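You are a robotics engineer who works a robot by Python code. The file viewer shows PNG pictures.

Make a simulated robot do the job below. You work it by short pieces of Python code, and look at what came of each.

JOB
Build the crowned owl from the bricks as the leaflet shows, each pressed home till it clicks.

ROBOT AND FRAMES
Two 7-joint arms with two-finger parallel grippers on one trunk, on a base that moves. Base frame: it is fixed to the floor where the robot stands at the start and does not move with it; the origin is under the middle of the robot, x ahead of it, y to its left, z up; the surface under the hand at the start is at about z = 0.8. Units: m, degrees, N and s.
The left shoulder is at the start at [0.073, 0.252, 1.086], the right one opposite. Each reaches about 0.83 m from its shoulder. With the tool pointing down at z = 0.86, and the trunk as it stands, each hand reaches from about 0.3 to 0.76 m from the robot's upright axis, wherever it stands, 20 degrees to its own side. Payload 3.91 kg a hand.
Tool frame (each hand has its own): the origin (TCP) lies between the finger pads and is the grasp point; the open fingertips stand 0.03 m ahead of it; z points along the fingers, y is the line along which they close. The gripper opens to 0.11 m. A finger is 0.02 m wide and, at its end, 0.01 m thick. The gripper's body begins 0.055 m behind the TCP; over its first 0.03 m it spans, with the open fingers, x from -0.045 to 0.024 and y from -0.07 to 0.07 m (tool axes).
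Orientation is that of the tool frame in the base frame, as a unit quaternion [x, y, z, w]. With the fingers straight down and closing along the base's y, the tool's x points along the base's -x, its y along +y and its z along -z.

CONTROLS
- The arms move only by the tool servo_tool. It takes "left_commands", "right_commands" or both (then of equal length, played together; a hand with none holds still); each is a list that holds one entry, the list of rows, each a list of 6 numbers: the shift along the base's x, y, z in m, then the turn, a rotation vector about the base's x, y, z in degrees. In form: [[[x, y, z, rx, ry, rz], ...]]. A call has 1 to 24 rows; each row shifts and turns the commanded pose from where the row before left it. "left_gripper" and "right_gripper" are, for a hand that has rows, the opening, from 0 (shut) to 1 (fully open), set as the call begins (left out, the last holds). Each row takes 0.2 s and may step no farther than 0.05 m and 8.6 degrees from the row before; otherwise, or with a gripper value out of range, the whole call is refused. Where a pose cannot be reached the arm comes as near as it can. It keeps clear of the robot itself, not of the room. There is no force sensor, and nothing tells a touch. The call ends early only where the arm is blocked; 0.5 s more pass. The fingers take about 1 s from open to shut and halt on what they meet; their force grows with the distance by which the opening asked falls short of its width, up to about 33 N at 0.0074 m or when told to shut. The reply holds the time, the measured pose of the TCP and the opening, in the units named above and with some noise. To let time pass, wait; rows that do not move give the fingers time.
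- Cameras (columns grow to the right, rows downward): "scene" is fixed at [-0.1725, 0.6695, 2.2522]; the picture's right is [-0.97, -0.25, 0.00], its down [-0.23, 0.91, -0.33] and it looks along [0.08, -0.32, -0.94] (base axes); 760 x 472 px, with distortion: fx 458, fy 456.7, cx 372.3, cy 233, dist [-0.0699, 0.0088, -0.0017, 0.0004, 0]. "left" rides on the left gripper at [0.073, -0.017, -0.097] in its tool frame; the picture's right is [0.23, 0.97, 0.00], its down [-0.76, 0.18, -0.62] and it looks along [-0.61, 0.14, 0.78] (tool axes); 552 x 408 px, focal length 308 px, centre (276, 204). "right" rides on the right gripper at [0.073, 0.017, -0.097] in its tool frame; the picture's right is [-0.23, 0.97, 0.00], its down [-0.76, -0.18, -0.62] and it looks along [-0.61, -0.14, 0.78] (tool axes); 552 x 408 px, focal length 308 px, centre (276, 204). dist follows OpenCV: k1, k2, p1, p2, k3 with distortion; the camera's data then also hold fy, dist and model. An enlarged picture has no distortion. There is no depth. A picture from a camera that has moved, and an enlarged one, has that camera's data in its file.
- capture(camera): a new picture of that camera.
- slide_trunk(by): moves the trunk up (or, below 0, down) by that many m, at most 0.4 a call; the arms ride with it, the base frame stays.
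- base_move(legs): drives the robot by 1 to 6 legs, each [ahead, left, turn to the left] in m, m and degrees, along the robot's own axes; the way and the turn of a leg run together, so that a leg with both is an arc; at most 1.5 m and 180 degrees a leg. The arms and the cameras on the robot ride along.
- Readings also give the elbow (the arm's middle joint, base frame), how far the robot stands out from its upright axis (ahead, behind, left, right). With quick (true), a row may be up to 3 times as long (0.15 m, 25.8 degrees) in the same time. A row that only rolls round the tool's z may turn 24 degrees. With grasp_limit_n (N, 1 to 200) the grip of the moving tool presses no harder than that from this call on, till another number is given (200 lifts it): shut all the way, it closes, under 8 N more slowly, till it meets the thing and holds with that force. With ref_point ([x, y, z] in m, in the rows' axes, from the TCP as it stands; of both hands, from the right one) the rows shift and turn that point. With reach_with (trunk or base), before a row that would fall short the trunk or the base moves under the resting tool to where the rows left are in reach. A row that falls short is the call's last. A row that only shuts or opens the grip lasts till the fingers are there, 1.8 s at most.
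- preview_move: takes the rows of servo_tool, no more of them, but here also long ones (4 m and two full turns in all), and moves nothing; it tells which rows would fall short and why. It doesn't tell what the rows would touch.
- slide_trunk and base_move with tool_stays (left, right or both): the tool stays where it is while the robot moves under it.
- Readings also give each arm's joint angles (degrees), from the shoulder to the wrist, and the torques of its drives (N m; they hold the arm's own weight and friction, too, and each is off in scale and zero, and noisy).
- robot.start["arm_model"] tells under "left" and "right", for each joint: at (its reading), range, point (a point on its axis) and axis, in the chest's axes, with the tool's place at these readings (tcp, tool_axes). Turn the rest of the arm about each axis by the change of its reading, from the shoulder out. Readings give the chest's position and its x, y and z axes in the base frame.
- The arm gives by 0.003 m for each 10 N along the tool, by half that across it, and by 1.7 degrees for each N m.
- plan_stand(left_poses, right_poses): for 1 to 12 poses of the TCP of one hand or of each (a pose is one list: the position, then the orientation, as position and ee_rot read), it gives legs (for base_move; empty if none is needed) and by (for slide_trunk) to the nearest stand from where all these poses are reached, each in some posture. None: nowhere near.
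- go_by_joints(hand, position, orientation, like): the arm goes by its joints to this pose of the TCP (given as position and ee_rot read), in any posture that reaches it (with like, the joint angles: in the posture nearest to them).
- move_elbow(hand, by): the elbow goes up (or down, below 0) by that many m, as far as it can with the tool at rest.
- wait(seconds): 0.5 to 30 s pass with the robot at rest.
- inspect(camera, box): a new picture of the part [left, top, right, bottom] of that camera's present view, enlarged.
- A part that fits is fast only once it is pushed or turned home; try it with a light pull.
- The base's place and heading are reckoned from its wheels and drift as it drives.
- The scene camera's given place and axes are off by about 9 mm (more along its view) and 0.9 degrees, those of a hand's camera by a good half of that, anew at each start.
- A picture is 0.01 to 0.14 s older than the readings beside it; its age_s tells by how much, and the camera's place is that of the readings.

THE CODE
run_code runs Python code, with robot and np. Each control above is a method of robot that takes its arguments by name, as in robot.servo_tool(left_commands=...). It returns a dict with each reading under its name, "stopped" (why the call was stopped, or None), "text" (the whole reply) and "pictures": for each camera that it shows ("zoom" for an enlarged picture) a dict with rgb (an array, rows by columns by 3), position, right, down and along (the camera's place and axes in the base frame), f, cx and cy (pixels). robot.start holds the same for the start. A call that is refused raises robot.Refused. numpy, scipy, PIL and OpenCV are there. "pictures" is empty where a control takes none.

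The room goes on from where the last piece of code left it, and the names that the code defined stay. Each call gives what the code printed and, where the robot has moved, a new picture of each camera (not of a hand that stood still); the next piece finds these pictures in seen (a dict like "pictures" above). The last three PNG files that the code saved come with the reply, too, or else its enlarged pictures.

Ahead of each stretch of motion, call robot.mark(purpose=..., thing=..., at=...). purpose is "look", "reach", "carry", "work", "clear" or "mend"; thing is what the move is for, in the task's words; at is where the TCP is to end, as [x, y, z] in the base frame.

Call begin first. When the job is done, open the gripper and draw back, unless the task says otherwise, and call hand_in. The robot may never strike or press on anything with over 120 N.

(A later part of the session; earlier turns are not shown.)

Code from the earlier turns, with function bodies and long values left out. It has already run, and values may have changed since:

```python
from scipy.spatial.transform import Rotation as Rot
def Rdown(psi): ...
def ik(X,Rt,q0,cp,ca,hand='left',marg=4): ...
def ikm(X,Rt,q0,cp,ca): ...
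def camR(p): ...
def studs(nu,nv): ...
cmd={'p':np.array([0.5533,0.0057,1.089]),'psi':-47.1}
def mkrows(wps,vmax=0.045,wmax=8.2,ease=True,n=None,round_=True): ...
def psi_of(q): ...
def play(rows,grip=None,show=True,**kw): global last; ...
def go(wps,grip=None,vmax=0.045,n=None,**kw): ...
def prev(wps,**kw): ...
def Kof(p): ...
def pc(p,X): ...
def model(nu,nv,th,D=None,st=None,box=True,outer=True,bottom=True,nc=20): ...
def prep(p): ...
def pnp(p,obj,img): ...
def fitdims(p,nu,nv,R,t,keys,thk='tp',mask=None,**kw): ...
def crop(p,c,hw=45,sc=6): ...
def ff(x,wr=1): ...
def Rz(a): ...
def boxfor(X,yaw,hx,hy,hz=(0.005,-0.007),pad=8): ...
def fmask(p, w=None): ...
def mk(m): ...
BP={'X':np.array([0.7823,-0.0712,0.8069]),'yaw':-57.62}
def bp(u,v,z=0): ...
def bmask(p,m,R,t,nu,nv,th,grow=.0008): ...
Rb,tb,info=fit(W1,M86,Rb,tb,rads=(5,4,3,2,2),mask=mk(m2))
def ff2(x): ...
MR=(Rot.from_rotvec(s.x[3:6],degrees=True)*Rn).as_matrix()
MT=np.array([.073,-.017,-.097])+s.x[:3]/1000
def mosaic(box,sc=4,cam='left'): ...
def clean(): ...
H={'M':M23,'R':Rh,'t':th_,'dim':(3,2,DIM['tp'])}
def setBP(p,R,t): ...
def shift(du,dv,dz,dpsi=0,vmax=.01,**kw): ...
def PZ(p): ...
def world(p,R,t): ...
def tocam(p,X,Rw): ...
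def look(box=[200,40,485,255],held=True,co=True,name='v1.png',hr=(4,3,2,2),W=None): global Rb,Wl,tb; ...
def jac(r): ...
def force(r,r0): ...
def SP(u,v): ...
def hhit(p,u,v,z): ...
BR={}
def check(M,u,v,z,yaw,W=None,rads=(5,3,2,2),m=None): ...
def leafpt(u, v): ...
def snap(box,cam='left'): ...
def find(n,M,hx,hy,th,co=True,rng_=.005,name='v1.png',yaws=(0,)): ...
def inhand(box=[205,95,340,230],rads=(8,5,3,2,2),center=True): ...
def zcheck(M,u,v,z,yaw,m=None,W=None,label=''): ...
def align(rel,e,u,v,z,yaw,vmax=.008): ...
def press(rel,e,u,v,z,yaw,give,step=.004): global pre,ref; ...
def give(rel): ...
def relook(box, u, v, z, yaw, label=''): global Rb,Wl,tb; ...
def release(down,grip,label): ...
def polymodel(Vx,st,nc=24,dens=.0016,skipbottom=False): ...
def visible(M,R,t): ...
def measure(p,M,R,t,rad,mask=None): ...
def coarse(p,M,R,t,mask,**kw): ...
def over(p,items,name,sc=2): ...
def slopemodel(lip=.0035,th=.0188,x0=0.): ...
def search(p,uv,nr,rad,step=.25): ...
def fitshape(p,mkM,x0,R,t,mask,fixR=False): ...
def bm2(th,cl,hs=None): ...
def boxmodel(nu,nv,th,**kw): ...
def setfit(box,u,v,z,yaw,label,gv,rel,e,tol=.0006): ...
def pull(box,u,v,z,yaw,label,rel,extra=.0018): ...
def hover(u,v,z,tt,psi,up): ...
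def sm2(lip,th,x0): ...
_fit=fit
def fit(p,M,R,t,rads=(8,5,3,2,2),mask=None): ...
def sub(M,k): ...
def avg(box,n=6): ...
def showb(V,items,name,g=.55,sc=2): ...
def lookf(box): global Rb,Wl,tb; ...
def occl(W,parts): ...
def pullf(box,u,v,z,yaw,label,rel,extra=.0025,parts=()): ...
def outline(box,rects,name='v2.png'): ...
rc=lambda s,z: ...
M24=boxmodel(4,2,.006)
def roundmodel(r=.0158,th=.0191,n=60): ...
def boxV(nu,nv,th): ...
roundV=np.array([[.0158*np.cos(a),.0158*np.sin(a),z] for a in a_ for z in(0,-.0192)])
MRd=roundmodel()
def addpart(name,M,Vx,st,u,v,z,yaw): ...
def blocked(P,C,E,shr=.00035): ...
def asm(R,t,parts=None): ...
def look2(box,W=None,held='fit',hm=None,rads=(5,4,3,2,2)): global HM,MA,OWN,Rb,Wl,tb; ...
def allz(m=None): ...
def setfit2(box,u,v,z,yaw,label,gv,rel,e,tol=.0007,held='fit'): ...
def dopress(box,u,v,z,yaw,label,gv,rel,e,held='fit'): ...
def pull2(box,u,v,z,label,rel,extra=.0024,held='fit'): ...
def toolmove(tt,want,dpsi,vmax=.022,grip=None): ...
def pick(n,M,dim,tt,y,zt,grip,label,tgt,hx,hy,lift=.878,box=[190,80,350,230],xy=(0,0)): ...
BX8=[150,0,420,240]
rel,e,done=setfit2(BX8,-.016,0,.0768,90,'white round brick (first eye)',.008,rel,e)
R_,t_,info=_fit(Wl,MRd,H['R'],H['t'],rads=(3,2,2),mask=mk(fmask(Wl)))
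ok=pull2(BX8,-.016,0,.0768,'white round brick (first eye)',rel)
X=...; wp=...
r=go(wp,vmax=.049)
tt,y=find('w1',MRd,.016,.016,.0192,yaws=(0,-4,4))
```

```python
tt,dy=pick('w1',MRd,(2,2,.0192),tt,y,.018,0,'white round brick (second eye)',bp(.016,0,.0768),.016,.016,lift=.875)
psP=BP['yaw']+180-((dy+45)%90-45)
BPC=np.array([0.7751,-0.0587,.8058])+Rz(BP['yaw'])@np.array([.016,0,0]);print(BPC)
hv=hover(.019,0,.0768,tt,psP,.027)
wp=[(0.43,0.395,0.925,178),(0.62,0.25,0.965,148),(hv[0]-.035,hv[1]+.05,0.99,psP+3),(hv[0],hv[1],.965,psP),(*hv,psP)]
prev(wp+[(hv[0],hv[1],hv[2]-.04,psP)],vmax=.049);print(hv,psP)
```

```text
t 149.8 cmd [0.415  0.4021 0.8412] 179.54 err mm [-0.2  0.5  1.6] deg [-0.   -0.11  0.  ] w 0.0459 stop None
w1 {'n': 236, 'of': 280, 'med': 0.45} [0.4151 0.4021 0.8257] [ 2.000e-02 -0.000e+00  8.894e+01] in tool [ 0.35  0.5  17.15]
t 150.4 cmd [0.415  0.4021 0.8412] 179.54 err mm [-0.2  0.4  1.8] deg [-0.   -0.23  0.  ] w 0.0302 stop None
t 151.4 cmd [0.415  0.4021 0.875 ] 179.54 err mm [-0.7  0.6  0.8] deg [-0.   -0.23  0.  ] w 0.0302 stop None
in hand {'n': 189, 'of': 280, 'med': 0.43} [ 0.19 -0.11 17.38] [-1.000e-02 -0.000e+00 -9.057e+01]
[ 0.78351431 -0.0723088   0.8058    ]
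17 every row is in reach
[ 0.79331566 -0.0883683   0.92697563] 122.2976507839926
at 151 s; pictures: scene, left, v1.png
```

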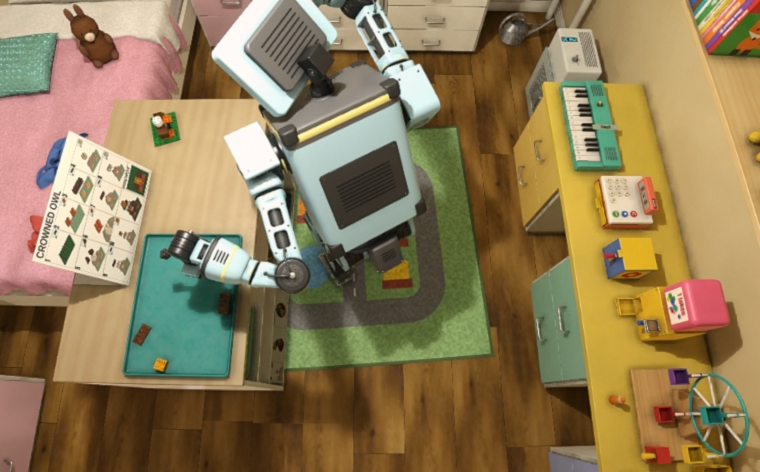

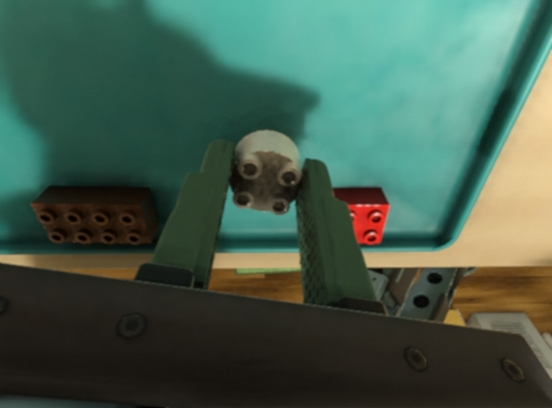

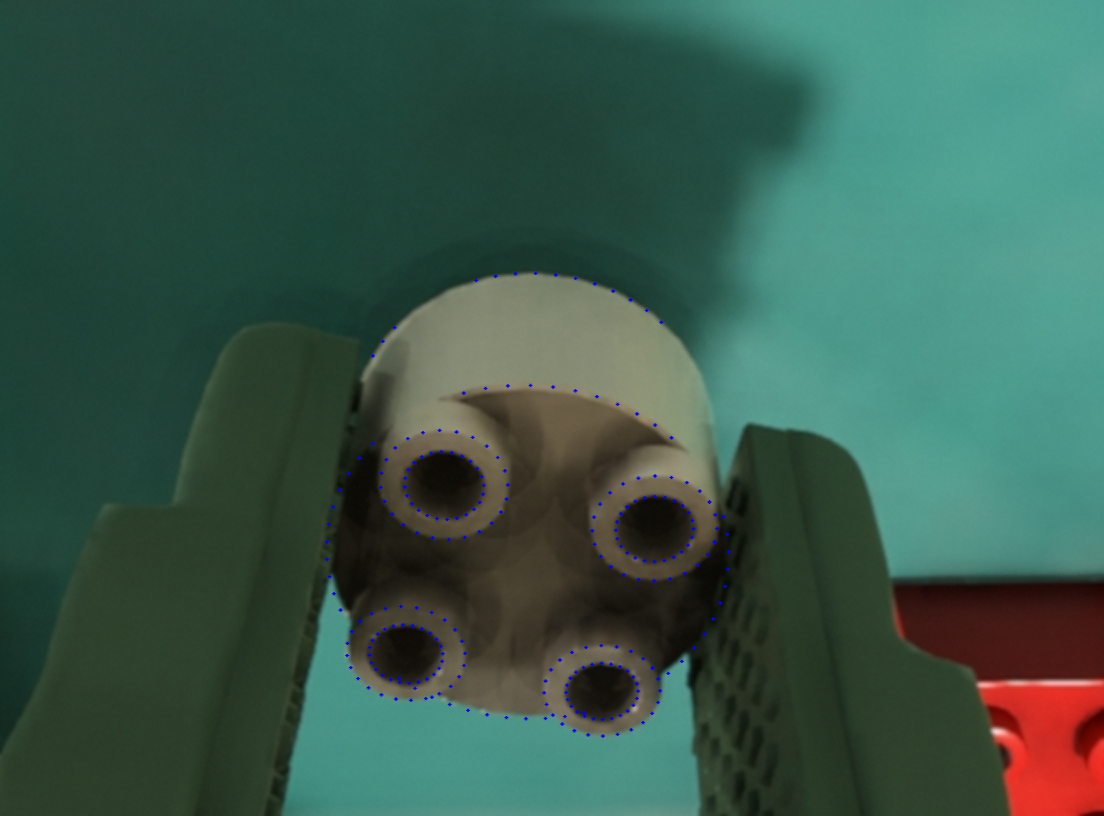

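```python
r=go(wp,vmax=.049);print(r['left_joint angles'],r['left_elbow'])
BX8=[160,0,400,260]
rel,e=look2(BX8);allz()
```

```text
t 155.0 cmd [ 0.7933 -0.0884  0.927 ] 122.3 err mm [1.  0.5 1.2] deg [ 0.05 -0.16 -0.1 ] w 0.0302 stop None
[-48.6, 121.6, 78.9, 73.0, -84.3, 89.7, 3.4] [0.6198, 0.1679, 1.1177]
held {'n': 195, 'of': 280, 'med': 0.45} in tool [ 0.36 -0.1  17.13]
assembly {'n': 1557, 'of': 2636, 'med': 0.38} [ 0.7836 -0.0729  0.806 ] [-3.000e-02 -1.800e-01 -5.846e+01]
held rel [ 19.01   1.33 105.01] [ 1.700e-01 -3.000e-02  9.036e+01]
base dz z -0.02 (due 0.0) n 1009 med 0.34
foot R dz z 0.03 (due 0.0) n 175 med 0.49
body dz z 0.13 (due 0.0) n 84 med 0.74
wing R dz z 0.21 (due 0.0) n 81 med 0.39
plate 1 dz z -0.14 (due 0.0) n 82 med 0.74
eye L dz z -0.01 (due 0.0) n 97 med 0.30
at 155 s; pictures: scene, left, v1.png
```

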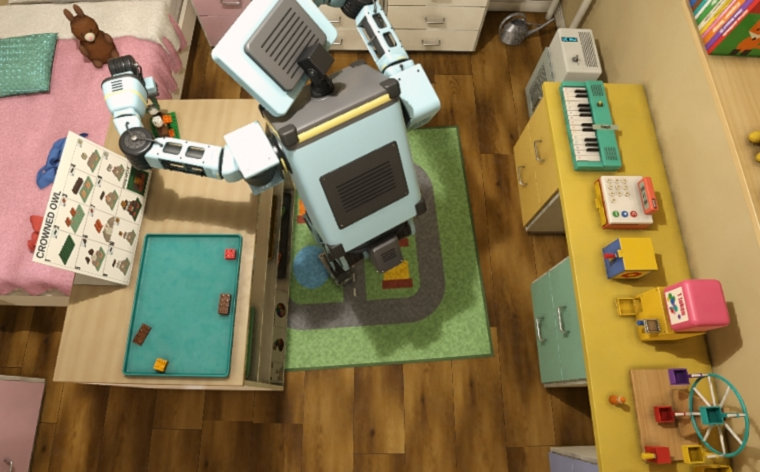

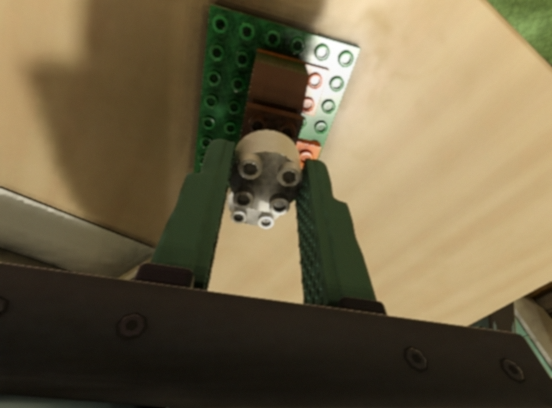

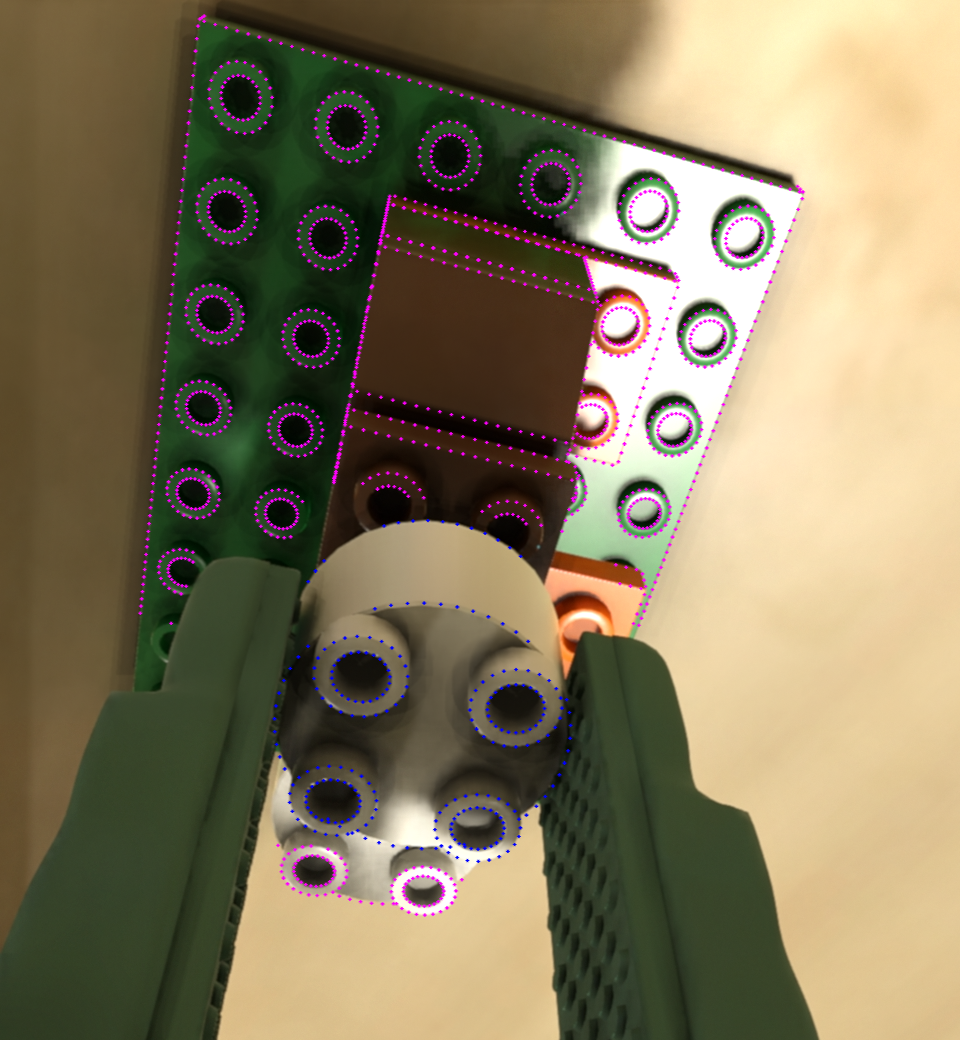

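```python
align(rel,e,.0167,-.0001,.0822,90,vmax=.009)
rel,e=look2(BX8)
```

```text
t 156.1 cmd [ 0.7909 -0.0871  0.9042] 121.93 err mm [-0.3 -0.1  1.8] deg [ 0.1  -0.06 -0.24] w 0.0302 stop None
held {'n': 199, 'of': 280, 'med': 0.45} in tool [ 0.39 -0.1  17.08]
assembly {'n': 1559, 'of': 2500, 'med': 0.4} [ 0.7834 -0.0735  0.8067] [  0.    -0.26 -58.34]
held rel [16.24 -0.98 82.09] [2.500e-01 1.000e-02 8.988e+01]
at 156 s; pictures: scene, left, v1.png
```

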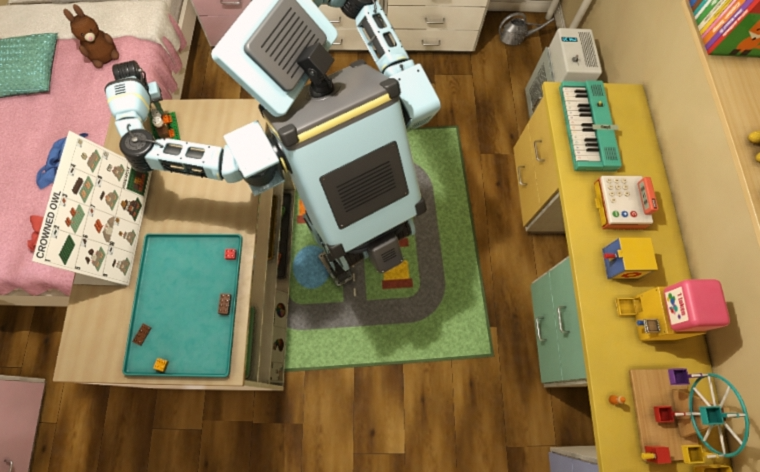

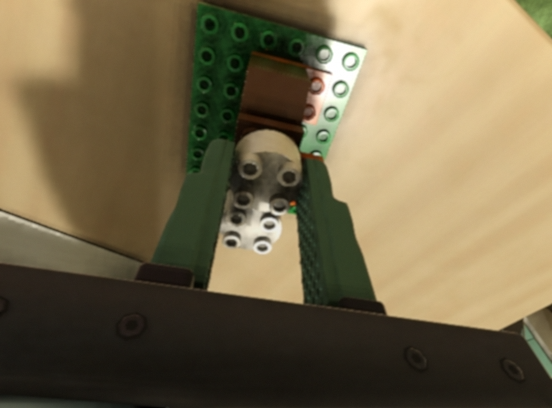

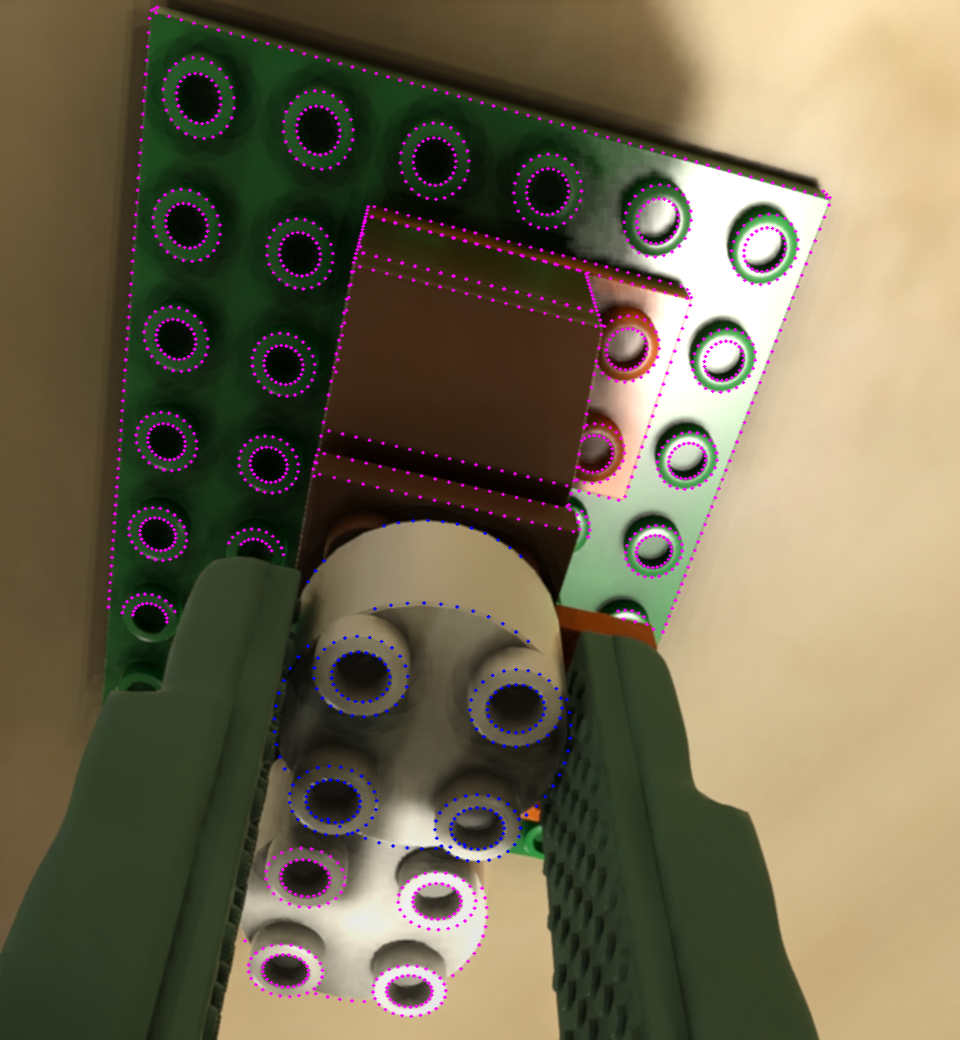

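```python
shift(-.0004,.0009,-.0004,0.1)
rel,e=look2(BX8)
if abs(rel[0]-.0158)<.0007 and abs(rel[1]+.0001)<.0007:
    rel,e,done=dopress(BX8,.0158,-.0001,.0766,90,'white round brick (second eye)',.008,rel,e)
    zcheck(MRd,.016,0,.0768,90,label='eye R');allz()
```

```text
t 156.4 cmd [ 0.7914 -0.0863  0.9038] 122.03 err mm [-0.6 -0.9  2. ] deg [ 0.1  -0.06 -0.34] w 0.0302 stop None
held {'n': 201, 'of': 280, 'med': 0.48} in tool [ 0.39 -0.1  17.08]
assembly {'n': 1555, 'of': 2506, 'med': 0.42} [ 0.7835 -0.0735  0.8067] [ 1.000e-02 -2.500e-01 -5.826e+01]
held rel [16.26 -0.85 81.94] [2.400e-01 1.000e-02 8.992e+01]
at 156 s; pictures: scene, v1.png
```

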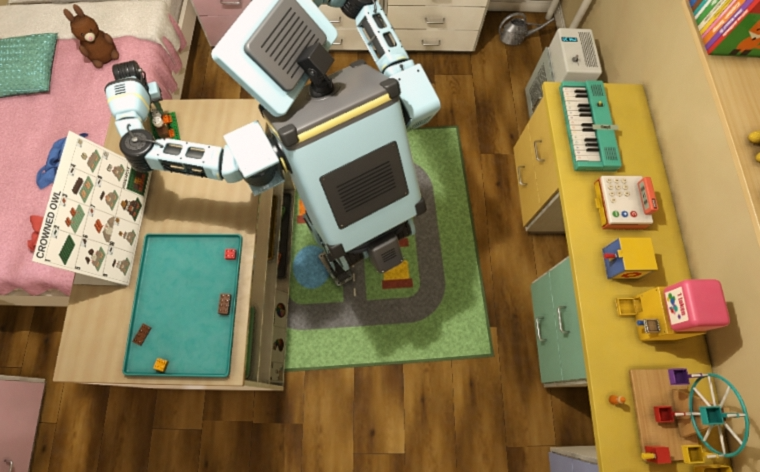

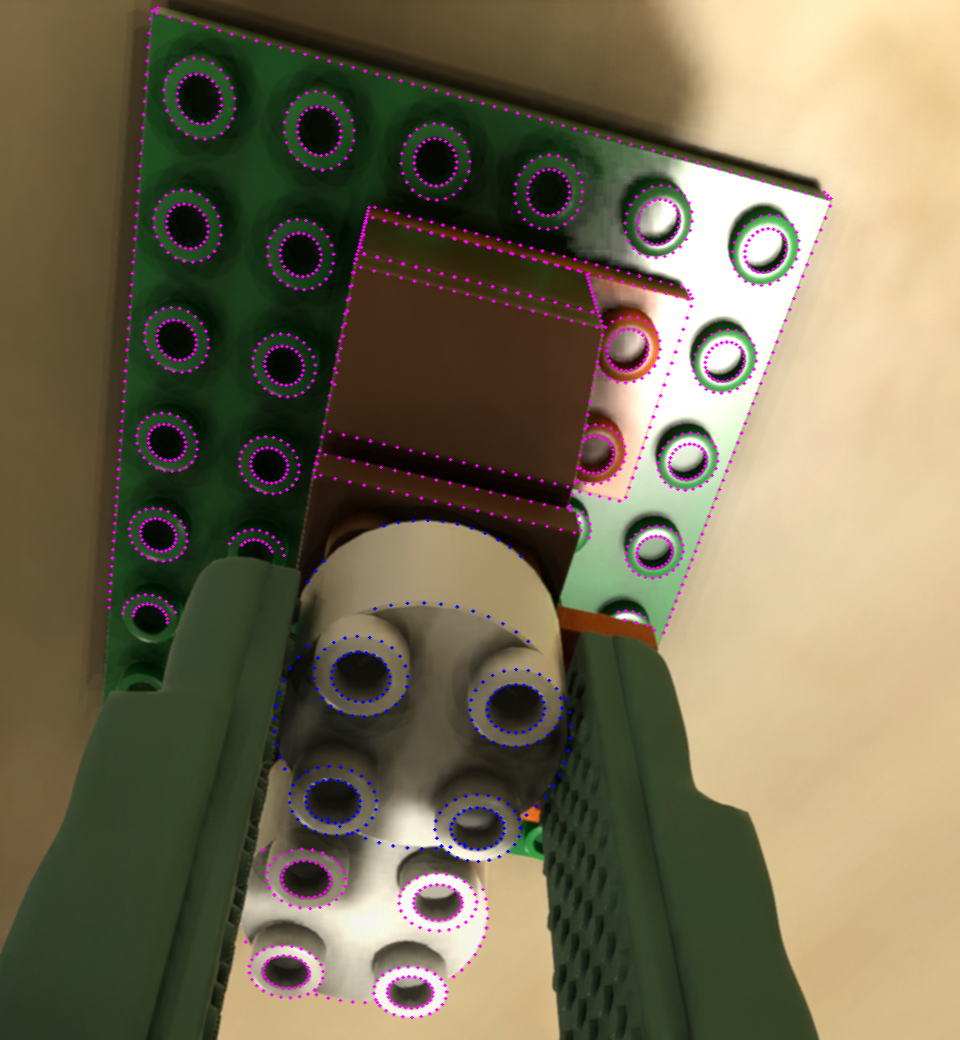

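```python
rel,e,done=dopress(BX8,.0159,-.0002,.0766,90,'white round brick (second eye)',.008,rel,e)
zcheck(MRd,.016,0,.0768,90,label='eye R');allz()
```

```text
t 157.9 cmd [ 0.7918 -0.0857  0.8904] 122.12 err mm [ 0.4  0.4 11. ] deg [ 0.04 -0.16 -0.27] w 0.0302 stop None
force [-0.3  4.  20.6]
held {'n': 201, 'of': 280, 'med': 0.44} in tool [ 0.33 -0.1  17.17]
assembly {'n': 1457, 'of': 2491, 'med': 0.49} [ 0.784  -0.0718  0.8074] [ 7.000e-02 -4.000e-02 -5.832e+01]
held rel [16.16  0.09 76.83] [5.000e-02 7.000e-02 9.001e+01]
give 0.008230015625613374
white round brick (second eye) z 76.33 (due 76.6) n 164 med 0.81
eye R z 76.57 (due 76.8) n 193 med 0.52
base dz z 0.02 (due 0.0) n 940 med 0.41
foot R dz z 0.18 (due 0.0) n 159 med 0.64
body dz z 0.24 (due 0.0) n 77 med 0.37
wing R dz z 0.40 (due 0.0) n 89 med 0.22
eye L dz z -0.07 (due 0.0) n 191 med 0.45
at 158 s; pictures: scene, left, v1.png
```

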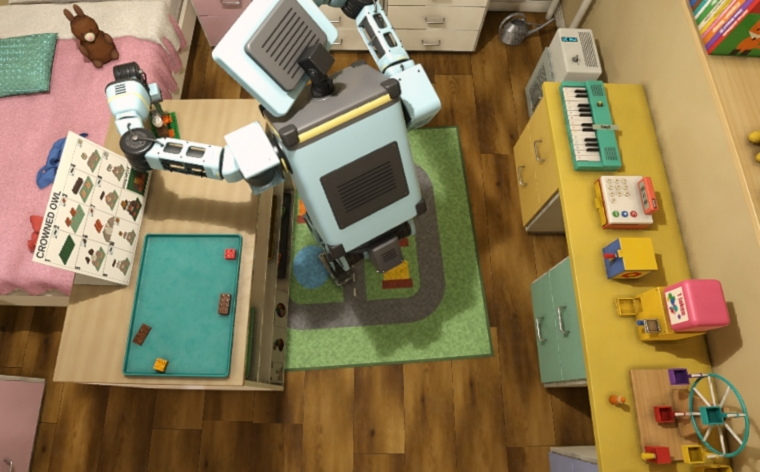

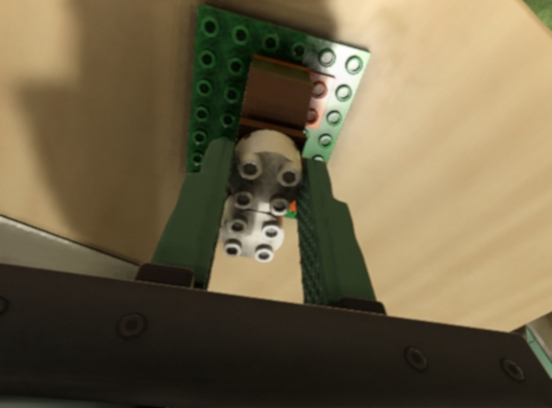

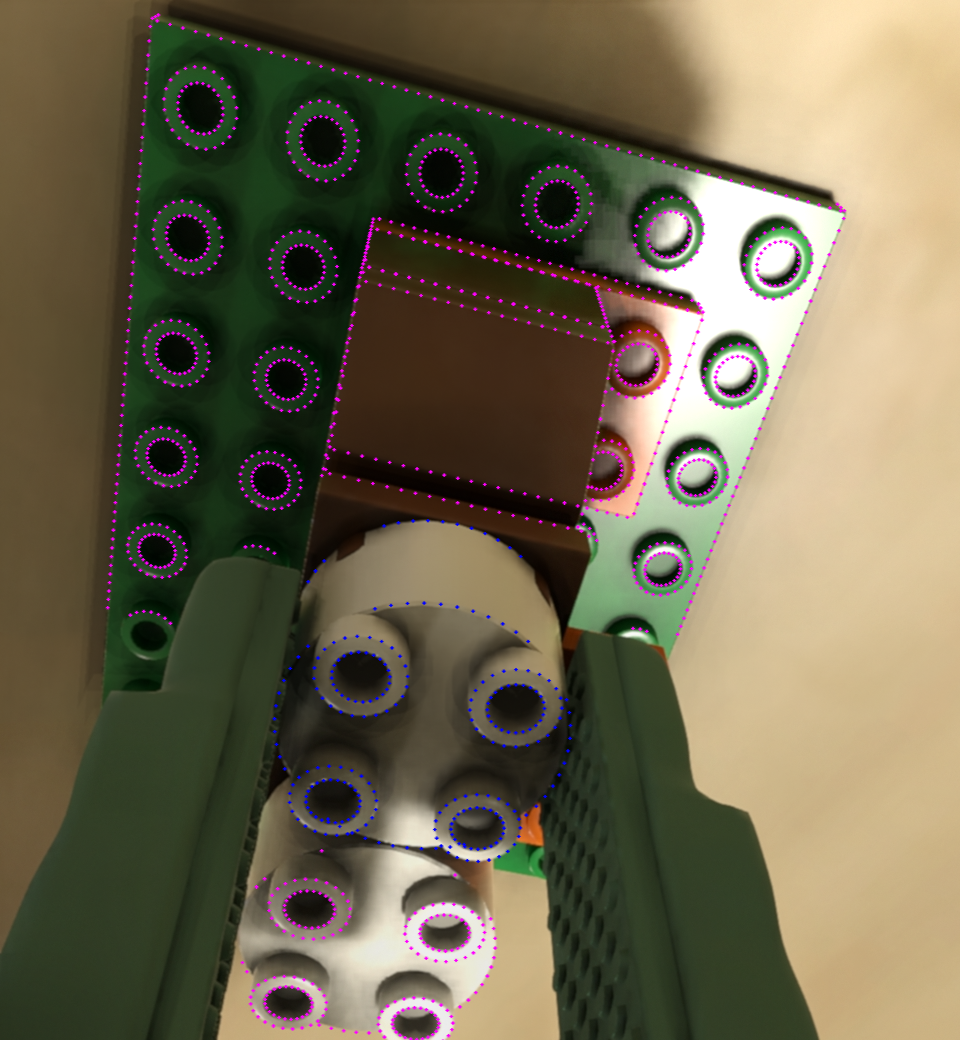

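```python
ok=pull2(BX8,.016,0,.0768,'white round brick (second eye)',rel);zcheck(MRd,.016,0,.0768,90,label='eye R')
if ok:
    release(.003,0.66,'white round brick (second eye)');addpart('eye R',MRd,roundV,studs(2,2),.016,0,.0768,0)
    BPC=cmd['p']+Rdown(cmd['psi']).as_matrix()@(MT+MR@H['t'])-Rz(BP['yaw'])@np.array([.016,0,.0768]);BPC[2]=.8058;print(BPC)
    X,y=BR['p2'];ps=y+90;c0=cmd['p']
    wp=[(c0[0],c0[1],0.965,cmd['psi']),(0.70,0.05,0.97,128),(0.645,0.25,0.94,142),(X[0]+.008,X[1]-.05,0.92,ps-2),(X[0],X[1],0.878,ps)]
    print(np.round(mkrows(wp,vmax=.049)[:3],4));prev(wp+[(X[0],X[1],0.836,ps)],vmax=.049)
```

```text
t 158.7 cmd [ 0.7918 -0.0857  0.9011] 122.12 err mm [-0.5  0.7  1.5] deg [ 0.1  -0.06 -0.43] w 0.0302 stop None
held {'n': 199, 'of': 280, 'med': 0.42} in tool [ 0.35 -0.1  17.13]
assembly {'n': 1457, 'of': 2497, 'med': 0.48} [ 0.7831 -0.0716  0.8086] [  0.07  -0.08 -58.31]
held rel [16.17  0.1  76.87] [8.000e-02 7.000e-02 8.998e+01]
holds
eye R z 76.58 (due 76.8) n 193 med 0.49
t 159.1 cmd [ 0.7918 -0.0857  0.8981] 122.12 err mm [0.9 0.2 2.8] deg [ 0.1  -0.06 -0.43] w 0.0302 stop None
t 159.9 cmd [ 0.7918 -0.0857  0.8981] 122.12 err mm [ 0.2 -0.6  0.3] deg [ 0.26 -0.01 -0.01] w 0.0725 stop None
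[ 0.7836636  -0.07231322  0.8058    ]
[[ 0.      0.      0.0239  0.      0.      0.    ]
 [-0.0135  0.0199  0.0369  0.      0.      0.8638]
 [-0.0263  0.0388  0.0083  0.      0.      1.6837]]
20 every row is in reach
at 160 s; pictures: scene, left, v1.png
```

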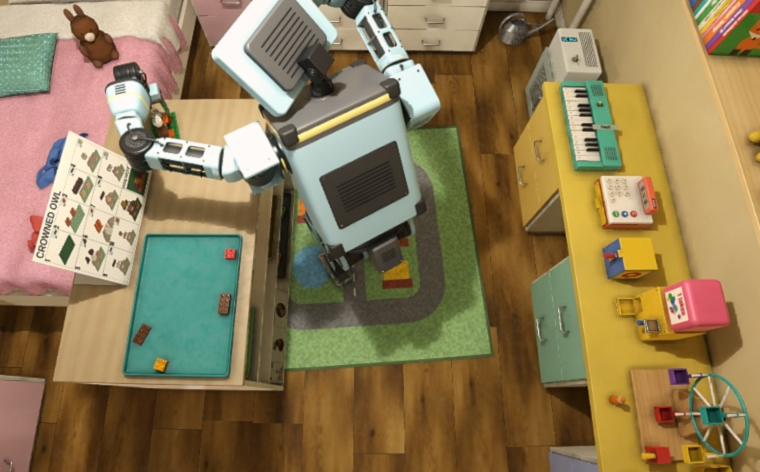

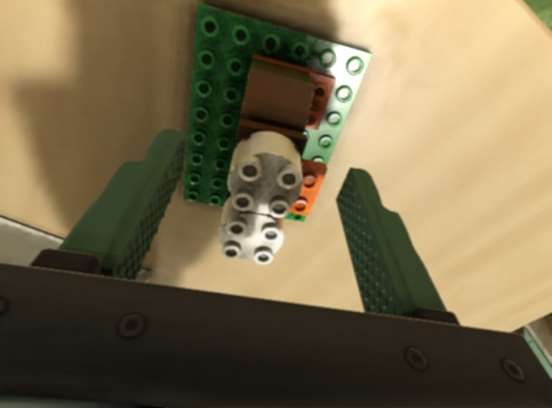

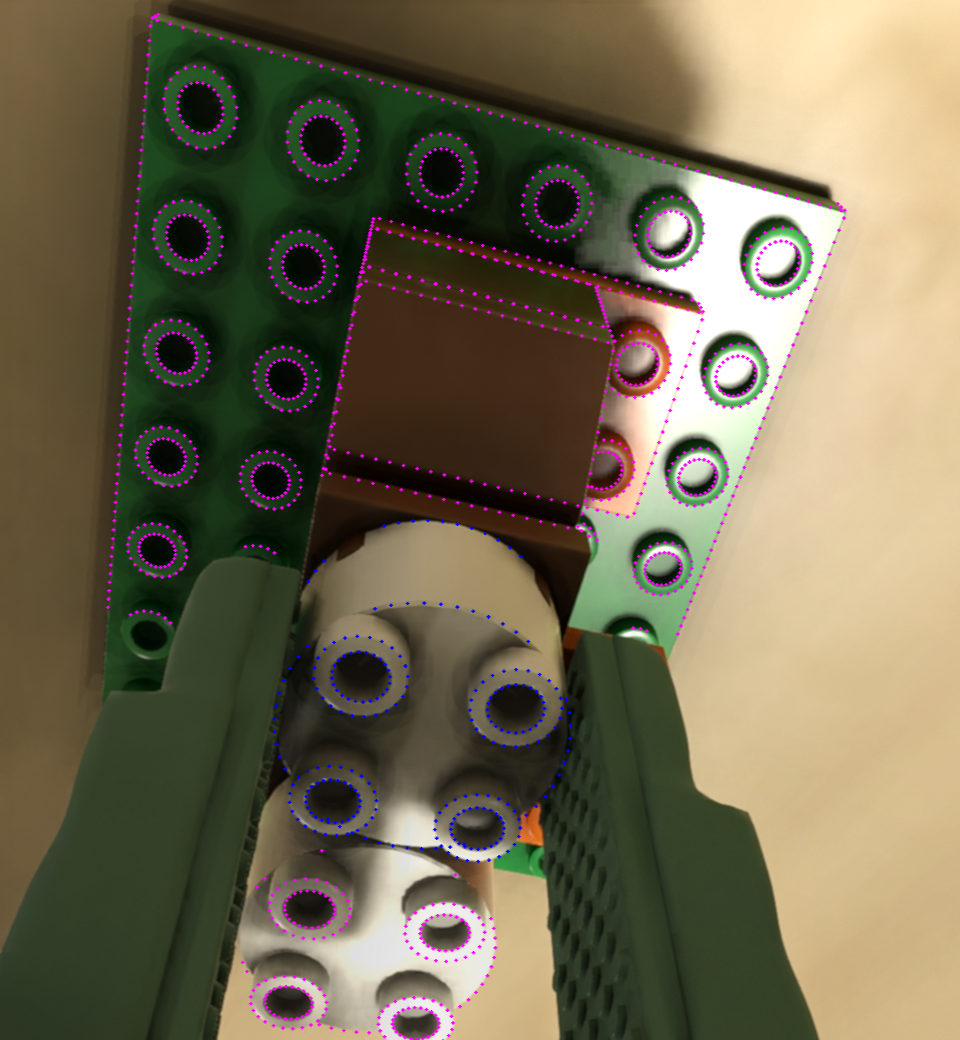

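```python
robot.mark(purpose='reach',thing='brown 2x4 plate (over the eyes)',at=[float(X[0]),float(X[1]),0.839])
r=go(wp,vmax=.049);print(r['left_joint angles'],r['left_elbow'])
tt,y=find('p2',M24,.032,.016,.0064)
rc=lambda s,z:[[s*.036,-.01,z],[s*.036,.01,z],[s*.048,.01,z],[s*.048,-.01,z]]
U=outline([140,40,400,230],[(rc(s,z),c) for s in(-1,1) for z,c in((-.004,(255,0,0)),(.006,(255,255,0)))])
```

```text
t 164.2 cmd [0.5644 0.6519 0.878 ] 169.24 err mm [ 0.6 -1.3  2. ] deg [-0.01 -0.11 -0.37] w 0.0725 stop None
[-48.6, 43.1, 94.2, 57.5, -102.9, 95.3, -44.2] [0.3246, 0.4586, 1.0468]
p2 {'n': 536, 'of': 628, 'med': 0.32} [0.5652 0.6501 0.8129] [-3.000e-02 -3.000e-02  7.968e+01] in tool [ 0.25  0.42 67.06]
at 164 s; pictures: scene, left, v1.png, v2.png
```

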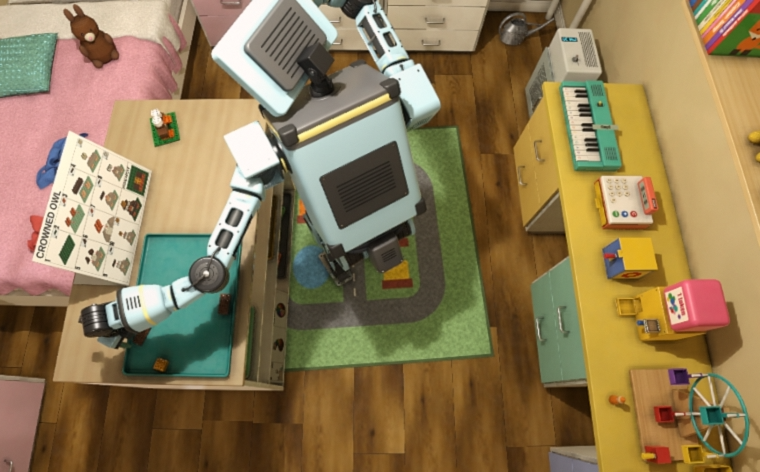

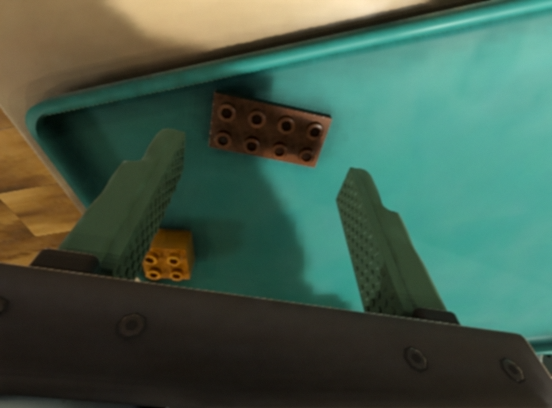

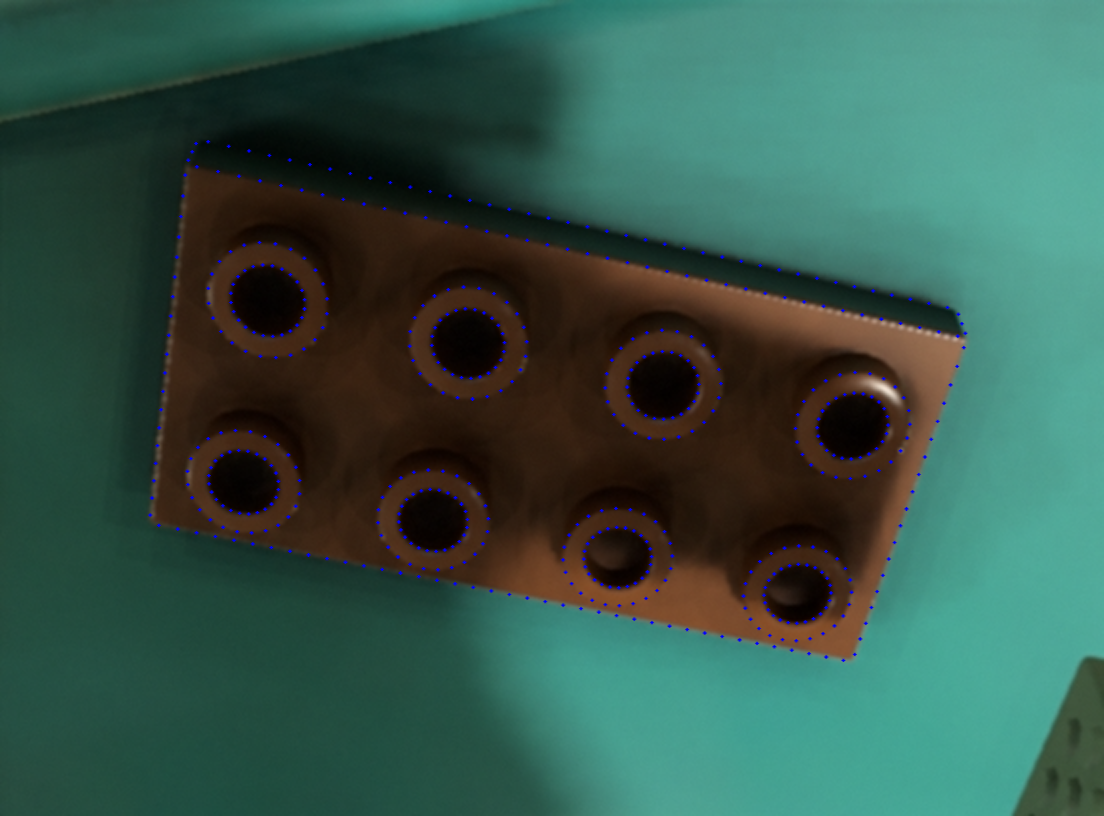

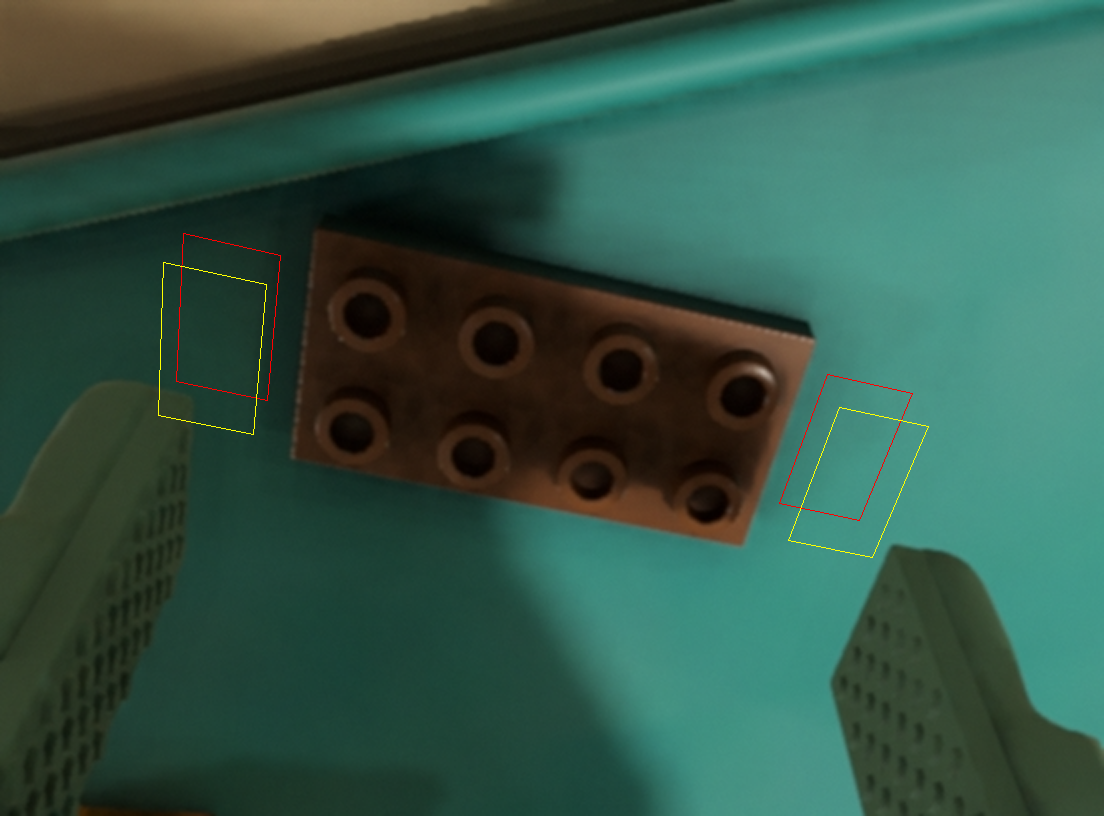

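```python
tt,dy=pick('p2',M24,(4,2,.0064),tt,y,.0255,0,'brown 2x4 plate (over the eyes)',bp(0,0,.0832),.032,.016,lift=.872,box=[175,100,365,230])
psF=BP['yaw']+90
hv=hover(0,0,.0832,tt,psF,.011)
wp=[(0.567,0.63,0.925,164),(0.64,0.27,0.965,100),(hv[0]-.025,hv[1]+.04,0.985,psF+8),(hv[0],hv[1],.955,psF),(*hv,psF)]
prev(wp+[(hv[0],hv[1],hv[2]-.028,psF)],vmax=.049);print(hv)
```

```text
t 165.2 cmd [0.5646 0.6514 0.8364] 169.68 err mm [-1.   0.7  0.9] deg [ 0.11 -0.01 -0.35] w 0.0725 stop None
p2 {'n': 543, 'of': 628, 'med': 0.33} [0.5644 0.6514 0.8131] [-0.000e+00 -2.000e-02  7.954e+01] in tool [ 0.9   0.57 24.21]
t 166.2 cmd [0.5646 0.6514 0.8364] 169.68 err mm [-1.   0.6  1.2] deg [ 0.11 -0.01 -0.35] w 0.0627 stop None
t 167.2 cmd [0.5646 0.6514 0.872 ] 169.68 err mm [0.  0.1 1.6] deg [ 0.11 -0.01 -0.35] w 0.0627 stop None
in hand {'n': 496, 'of': 628, 'med': 0.37} [ 0.52 -0.12 24.77] [-2.000e-02 -1.000e-02 -9.018e+01]
20 every row is in reach
[ 0.78404493 -0.07193586  0.92476622]
at 167 s; pictures: scene, left, v1.png
```

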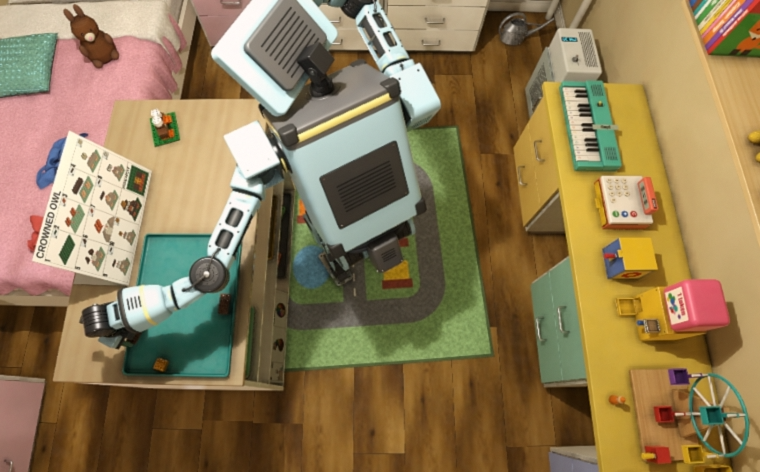

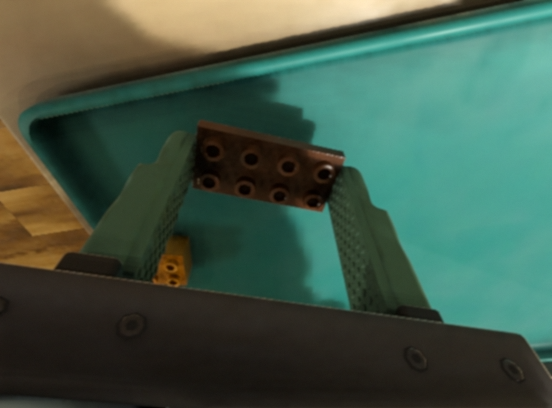

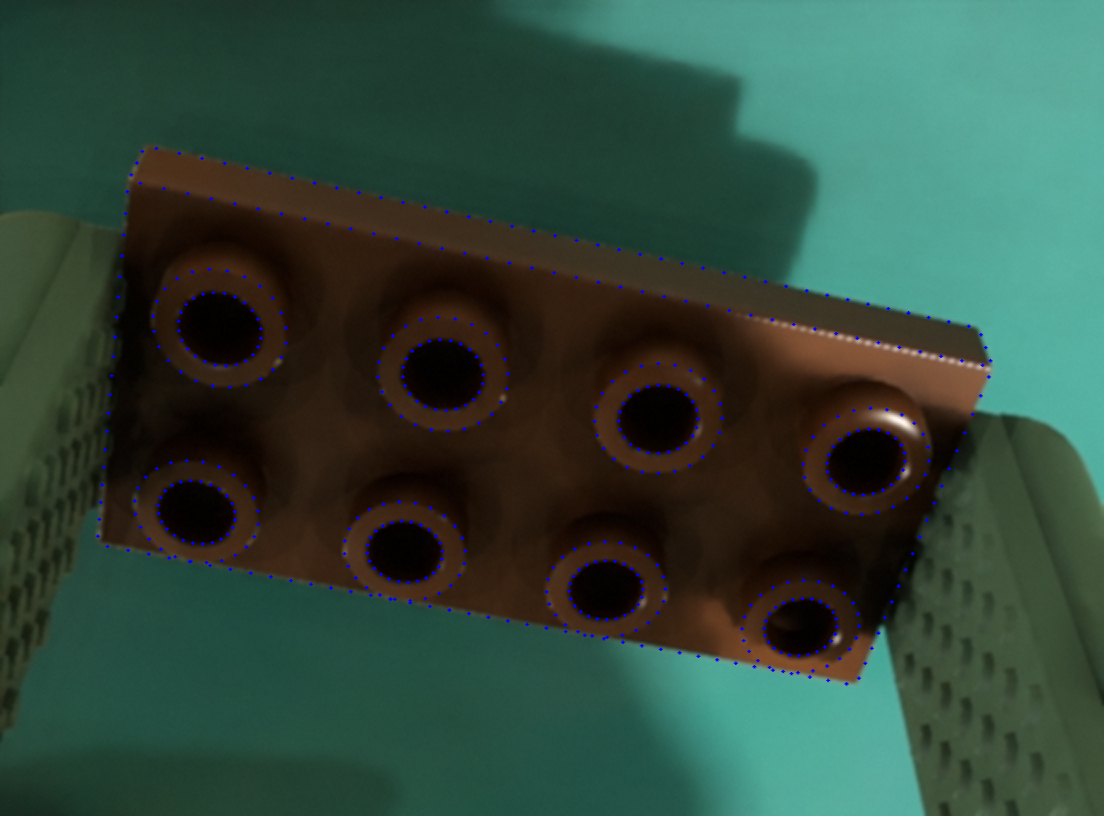

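```python
r=go(wp,vmax=.049);print(r['left_joint angles'],r['left_elbow'])
BX9=[140,0,420,230]
rel,e=look2(BX9);allz()
```

```text
t 171.6 cmd [ 0.784  -0.0719  0.9248] 31.69 err mm [ 0.5 -1.7  0.9] deg [-0.06  0.22 -0.12] w 0.0627 stop None
[-49.0, 118.2, 79.4, 77.7, -84.7, 89.7, -85.9] [0.6174, 0.1839, 1.1136]
held {'n': 470, 'of': 628, 'med': 0.33} in tool [ 0.77 -0.11 24.47]
assembly {'n': 1708, 'of': 2373, 'med': 0.55} [ 0.784  -0.0724  0.8068] [  0.28   0.09 -58.46]
held rel [ 1.23 -0.45 94.42] [-0.26 -0.08 -0.01]
base dz z -0.05 (due 0.0) n 845 med 0.63
foot R dz z -0.13 (due 0.0) n 159 med 0.43
foot L dz z -0.25 (due 0.0) n 149 med 0.43
body dz z 0.27 (due 0.0) n 89 med 0.26
wing R dz z 0.47 (due 0.0) n 72 med 0.25
wing L dz z 0.34 (due 0.0) n 55 med 0.26
beak dz z -0.04 (due 0.0) n 160 med 0.50
plate 1 dz z -0.03 (due 0.0) n 109 med 0.23
at 172 s; pictures: scene, left, v1.png
```

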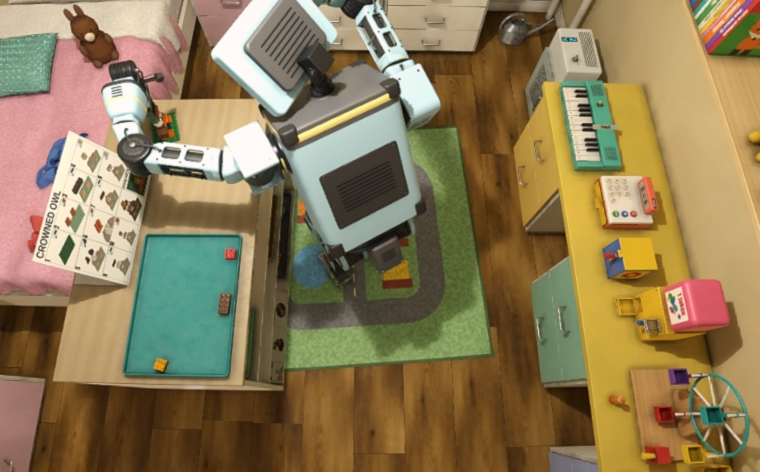

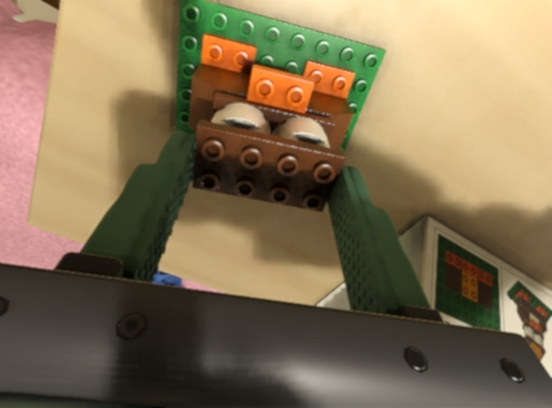

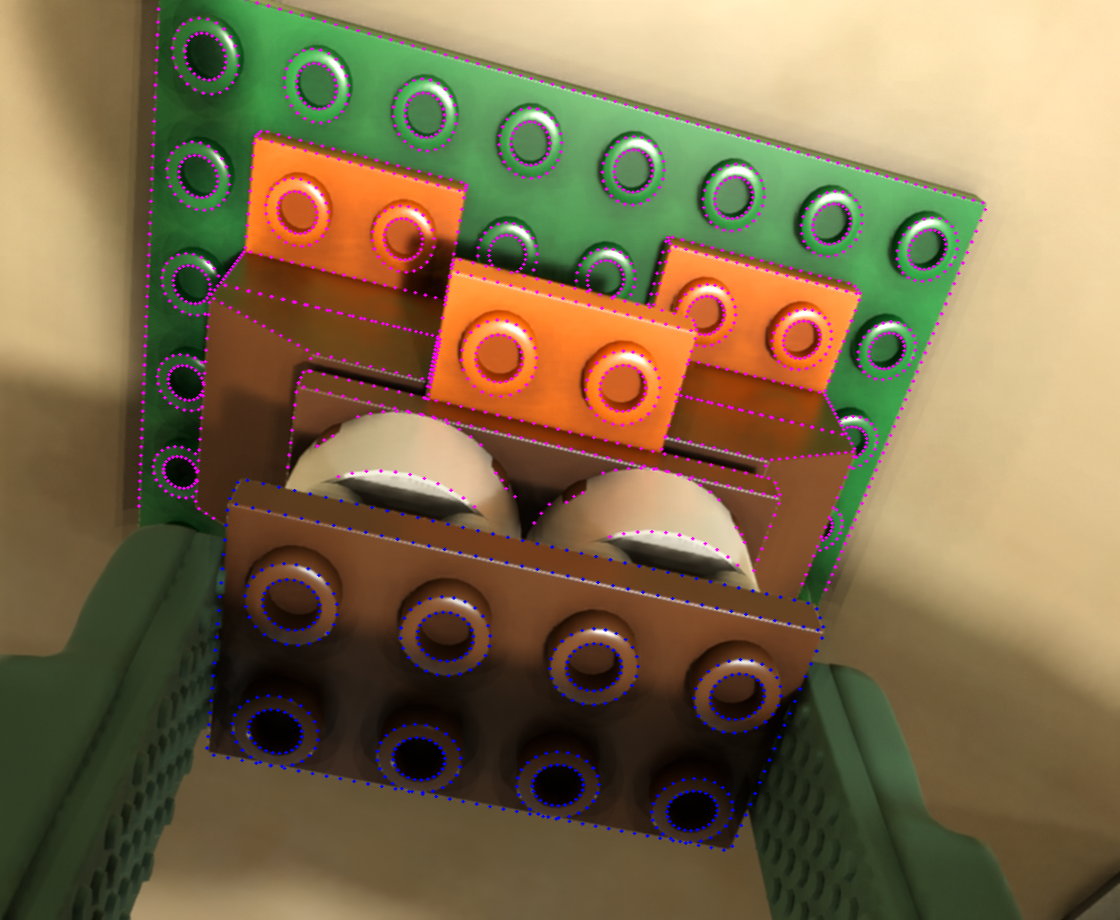

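```python
rel,e,done=setfit2(BX9,0,0,.0832,0,'brown 2x4 plate (over the eyes)',.013,rel,e)
allz()
R_,t_,info=_fit(Wl,M24,H['R'],H['t'],rads=(3,2,2),mask=mk(fmask(Wl)));print('free',info,(Rb.T@(t_-tb)*1000).round(2),Rot.from_matrix(Rb.T@R_).as_euler('xyz',degrees=True).round(2))
```

```text
t 172.1 cmd [ 0.7838 -0.0707  0.9191] 31.7 err mm [-0.4 -0.   1.5] deg [-0.06  0.22 -0.13] w 0.0627 stop None
held {'n': 472, 'of': 628, 'med': 0.36} in tool [ 0.77 -0.12 24.46]
assembly {'n': 1670, 'of': 2352, 'med': 0.56} [ 0.7835 -0.0718  0.8069] [ 2.800e-01  5.000e-02 -5.849e+01]
held rel [-0.9   0.14 89.19] [-0.27 -0.04  0.03]
NOT PRESSED
base dz z -0.05 (due 0.0) n 839 med 0.63
foot R dz z -0.18 (due 0.0) n 156 med 0.51
foot L dz z -0.27 (due 0.0) n 152 med 0.43
body dz z 0.26 (due 0.0) n 93 med 0.28
wing R dz z 0.47 (due 0.0) n 74 med 0.20
wing L dz z 0.32 (due 0.0) n 56 med 0.28
beak dz z -0.04 (due 0.0) n 157 med 0.47
plate 1 dz z -0.03 (due 0.0) n 106 med 0.23
free {'n': 498, 'of': 628, 'med': 0.43} [-0.92  0.13 89.14] [-0.54  0.17  0.14]
at 172 s; pictures: scene, left, v1.png
```

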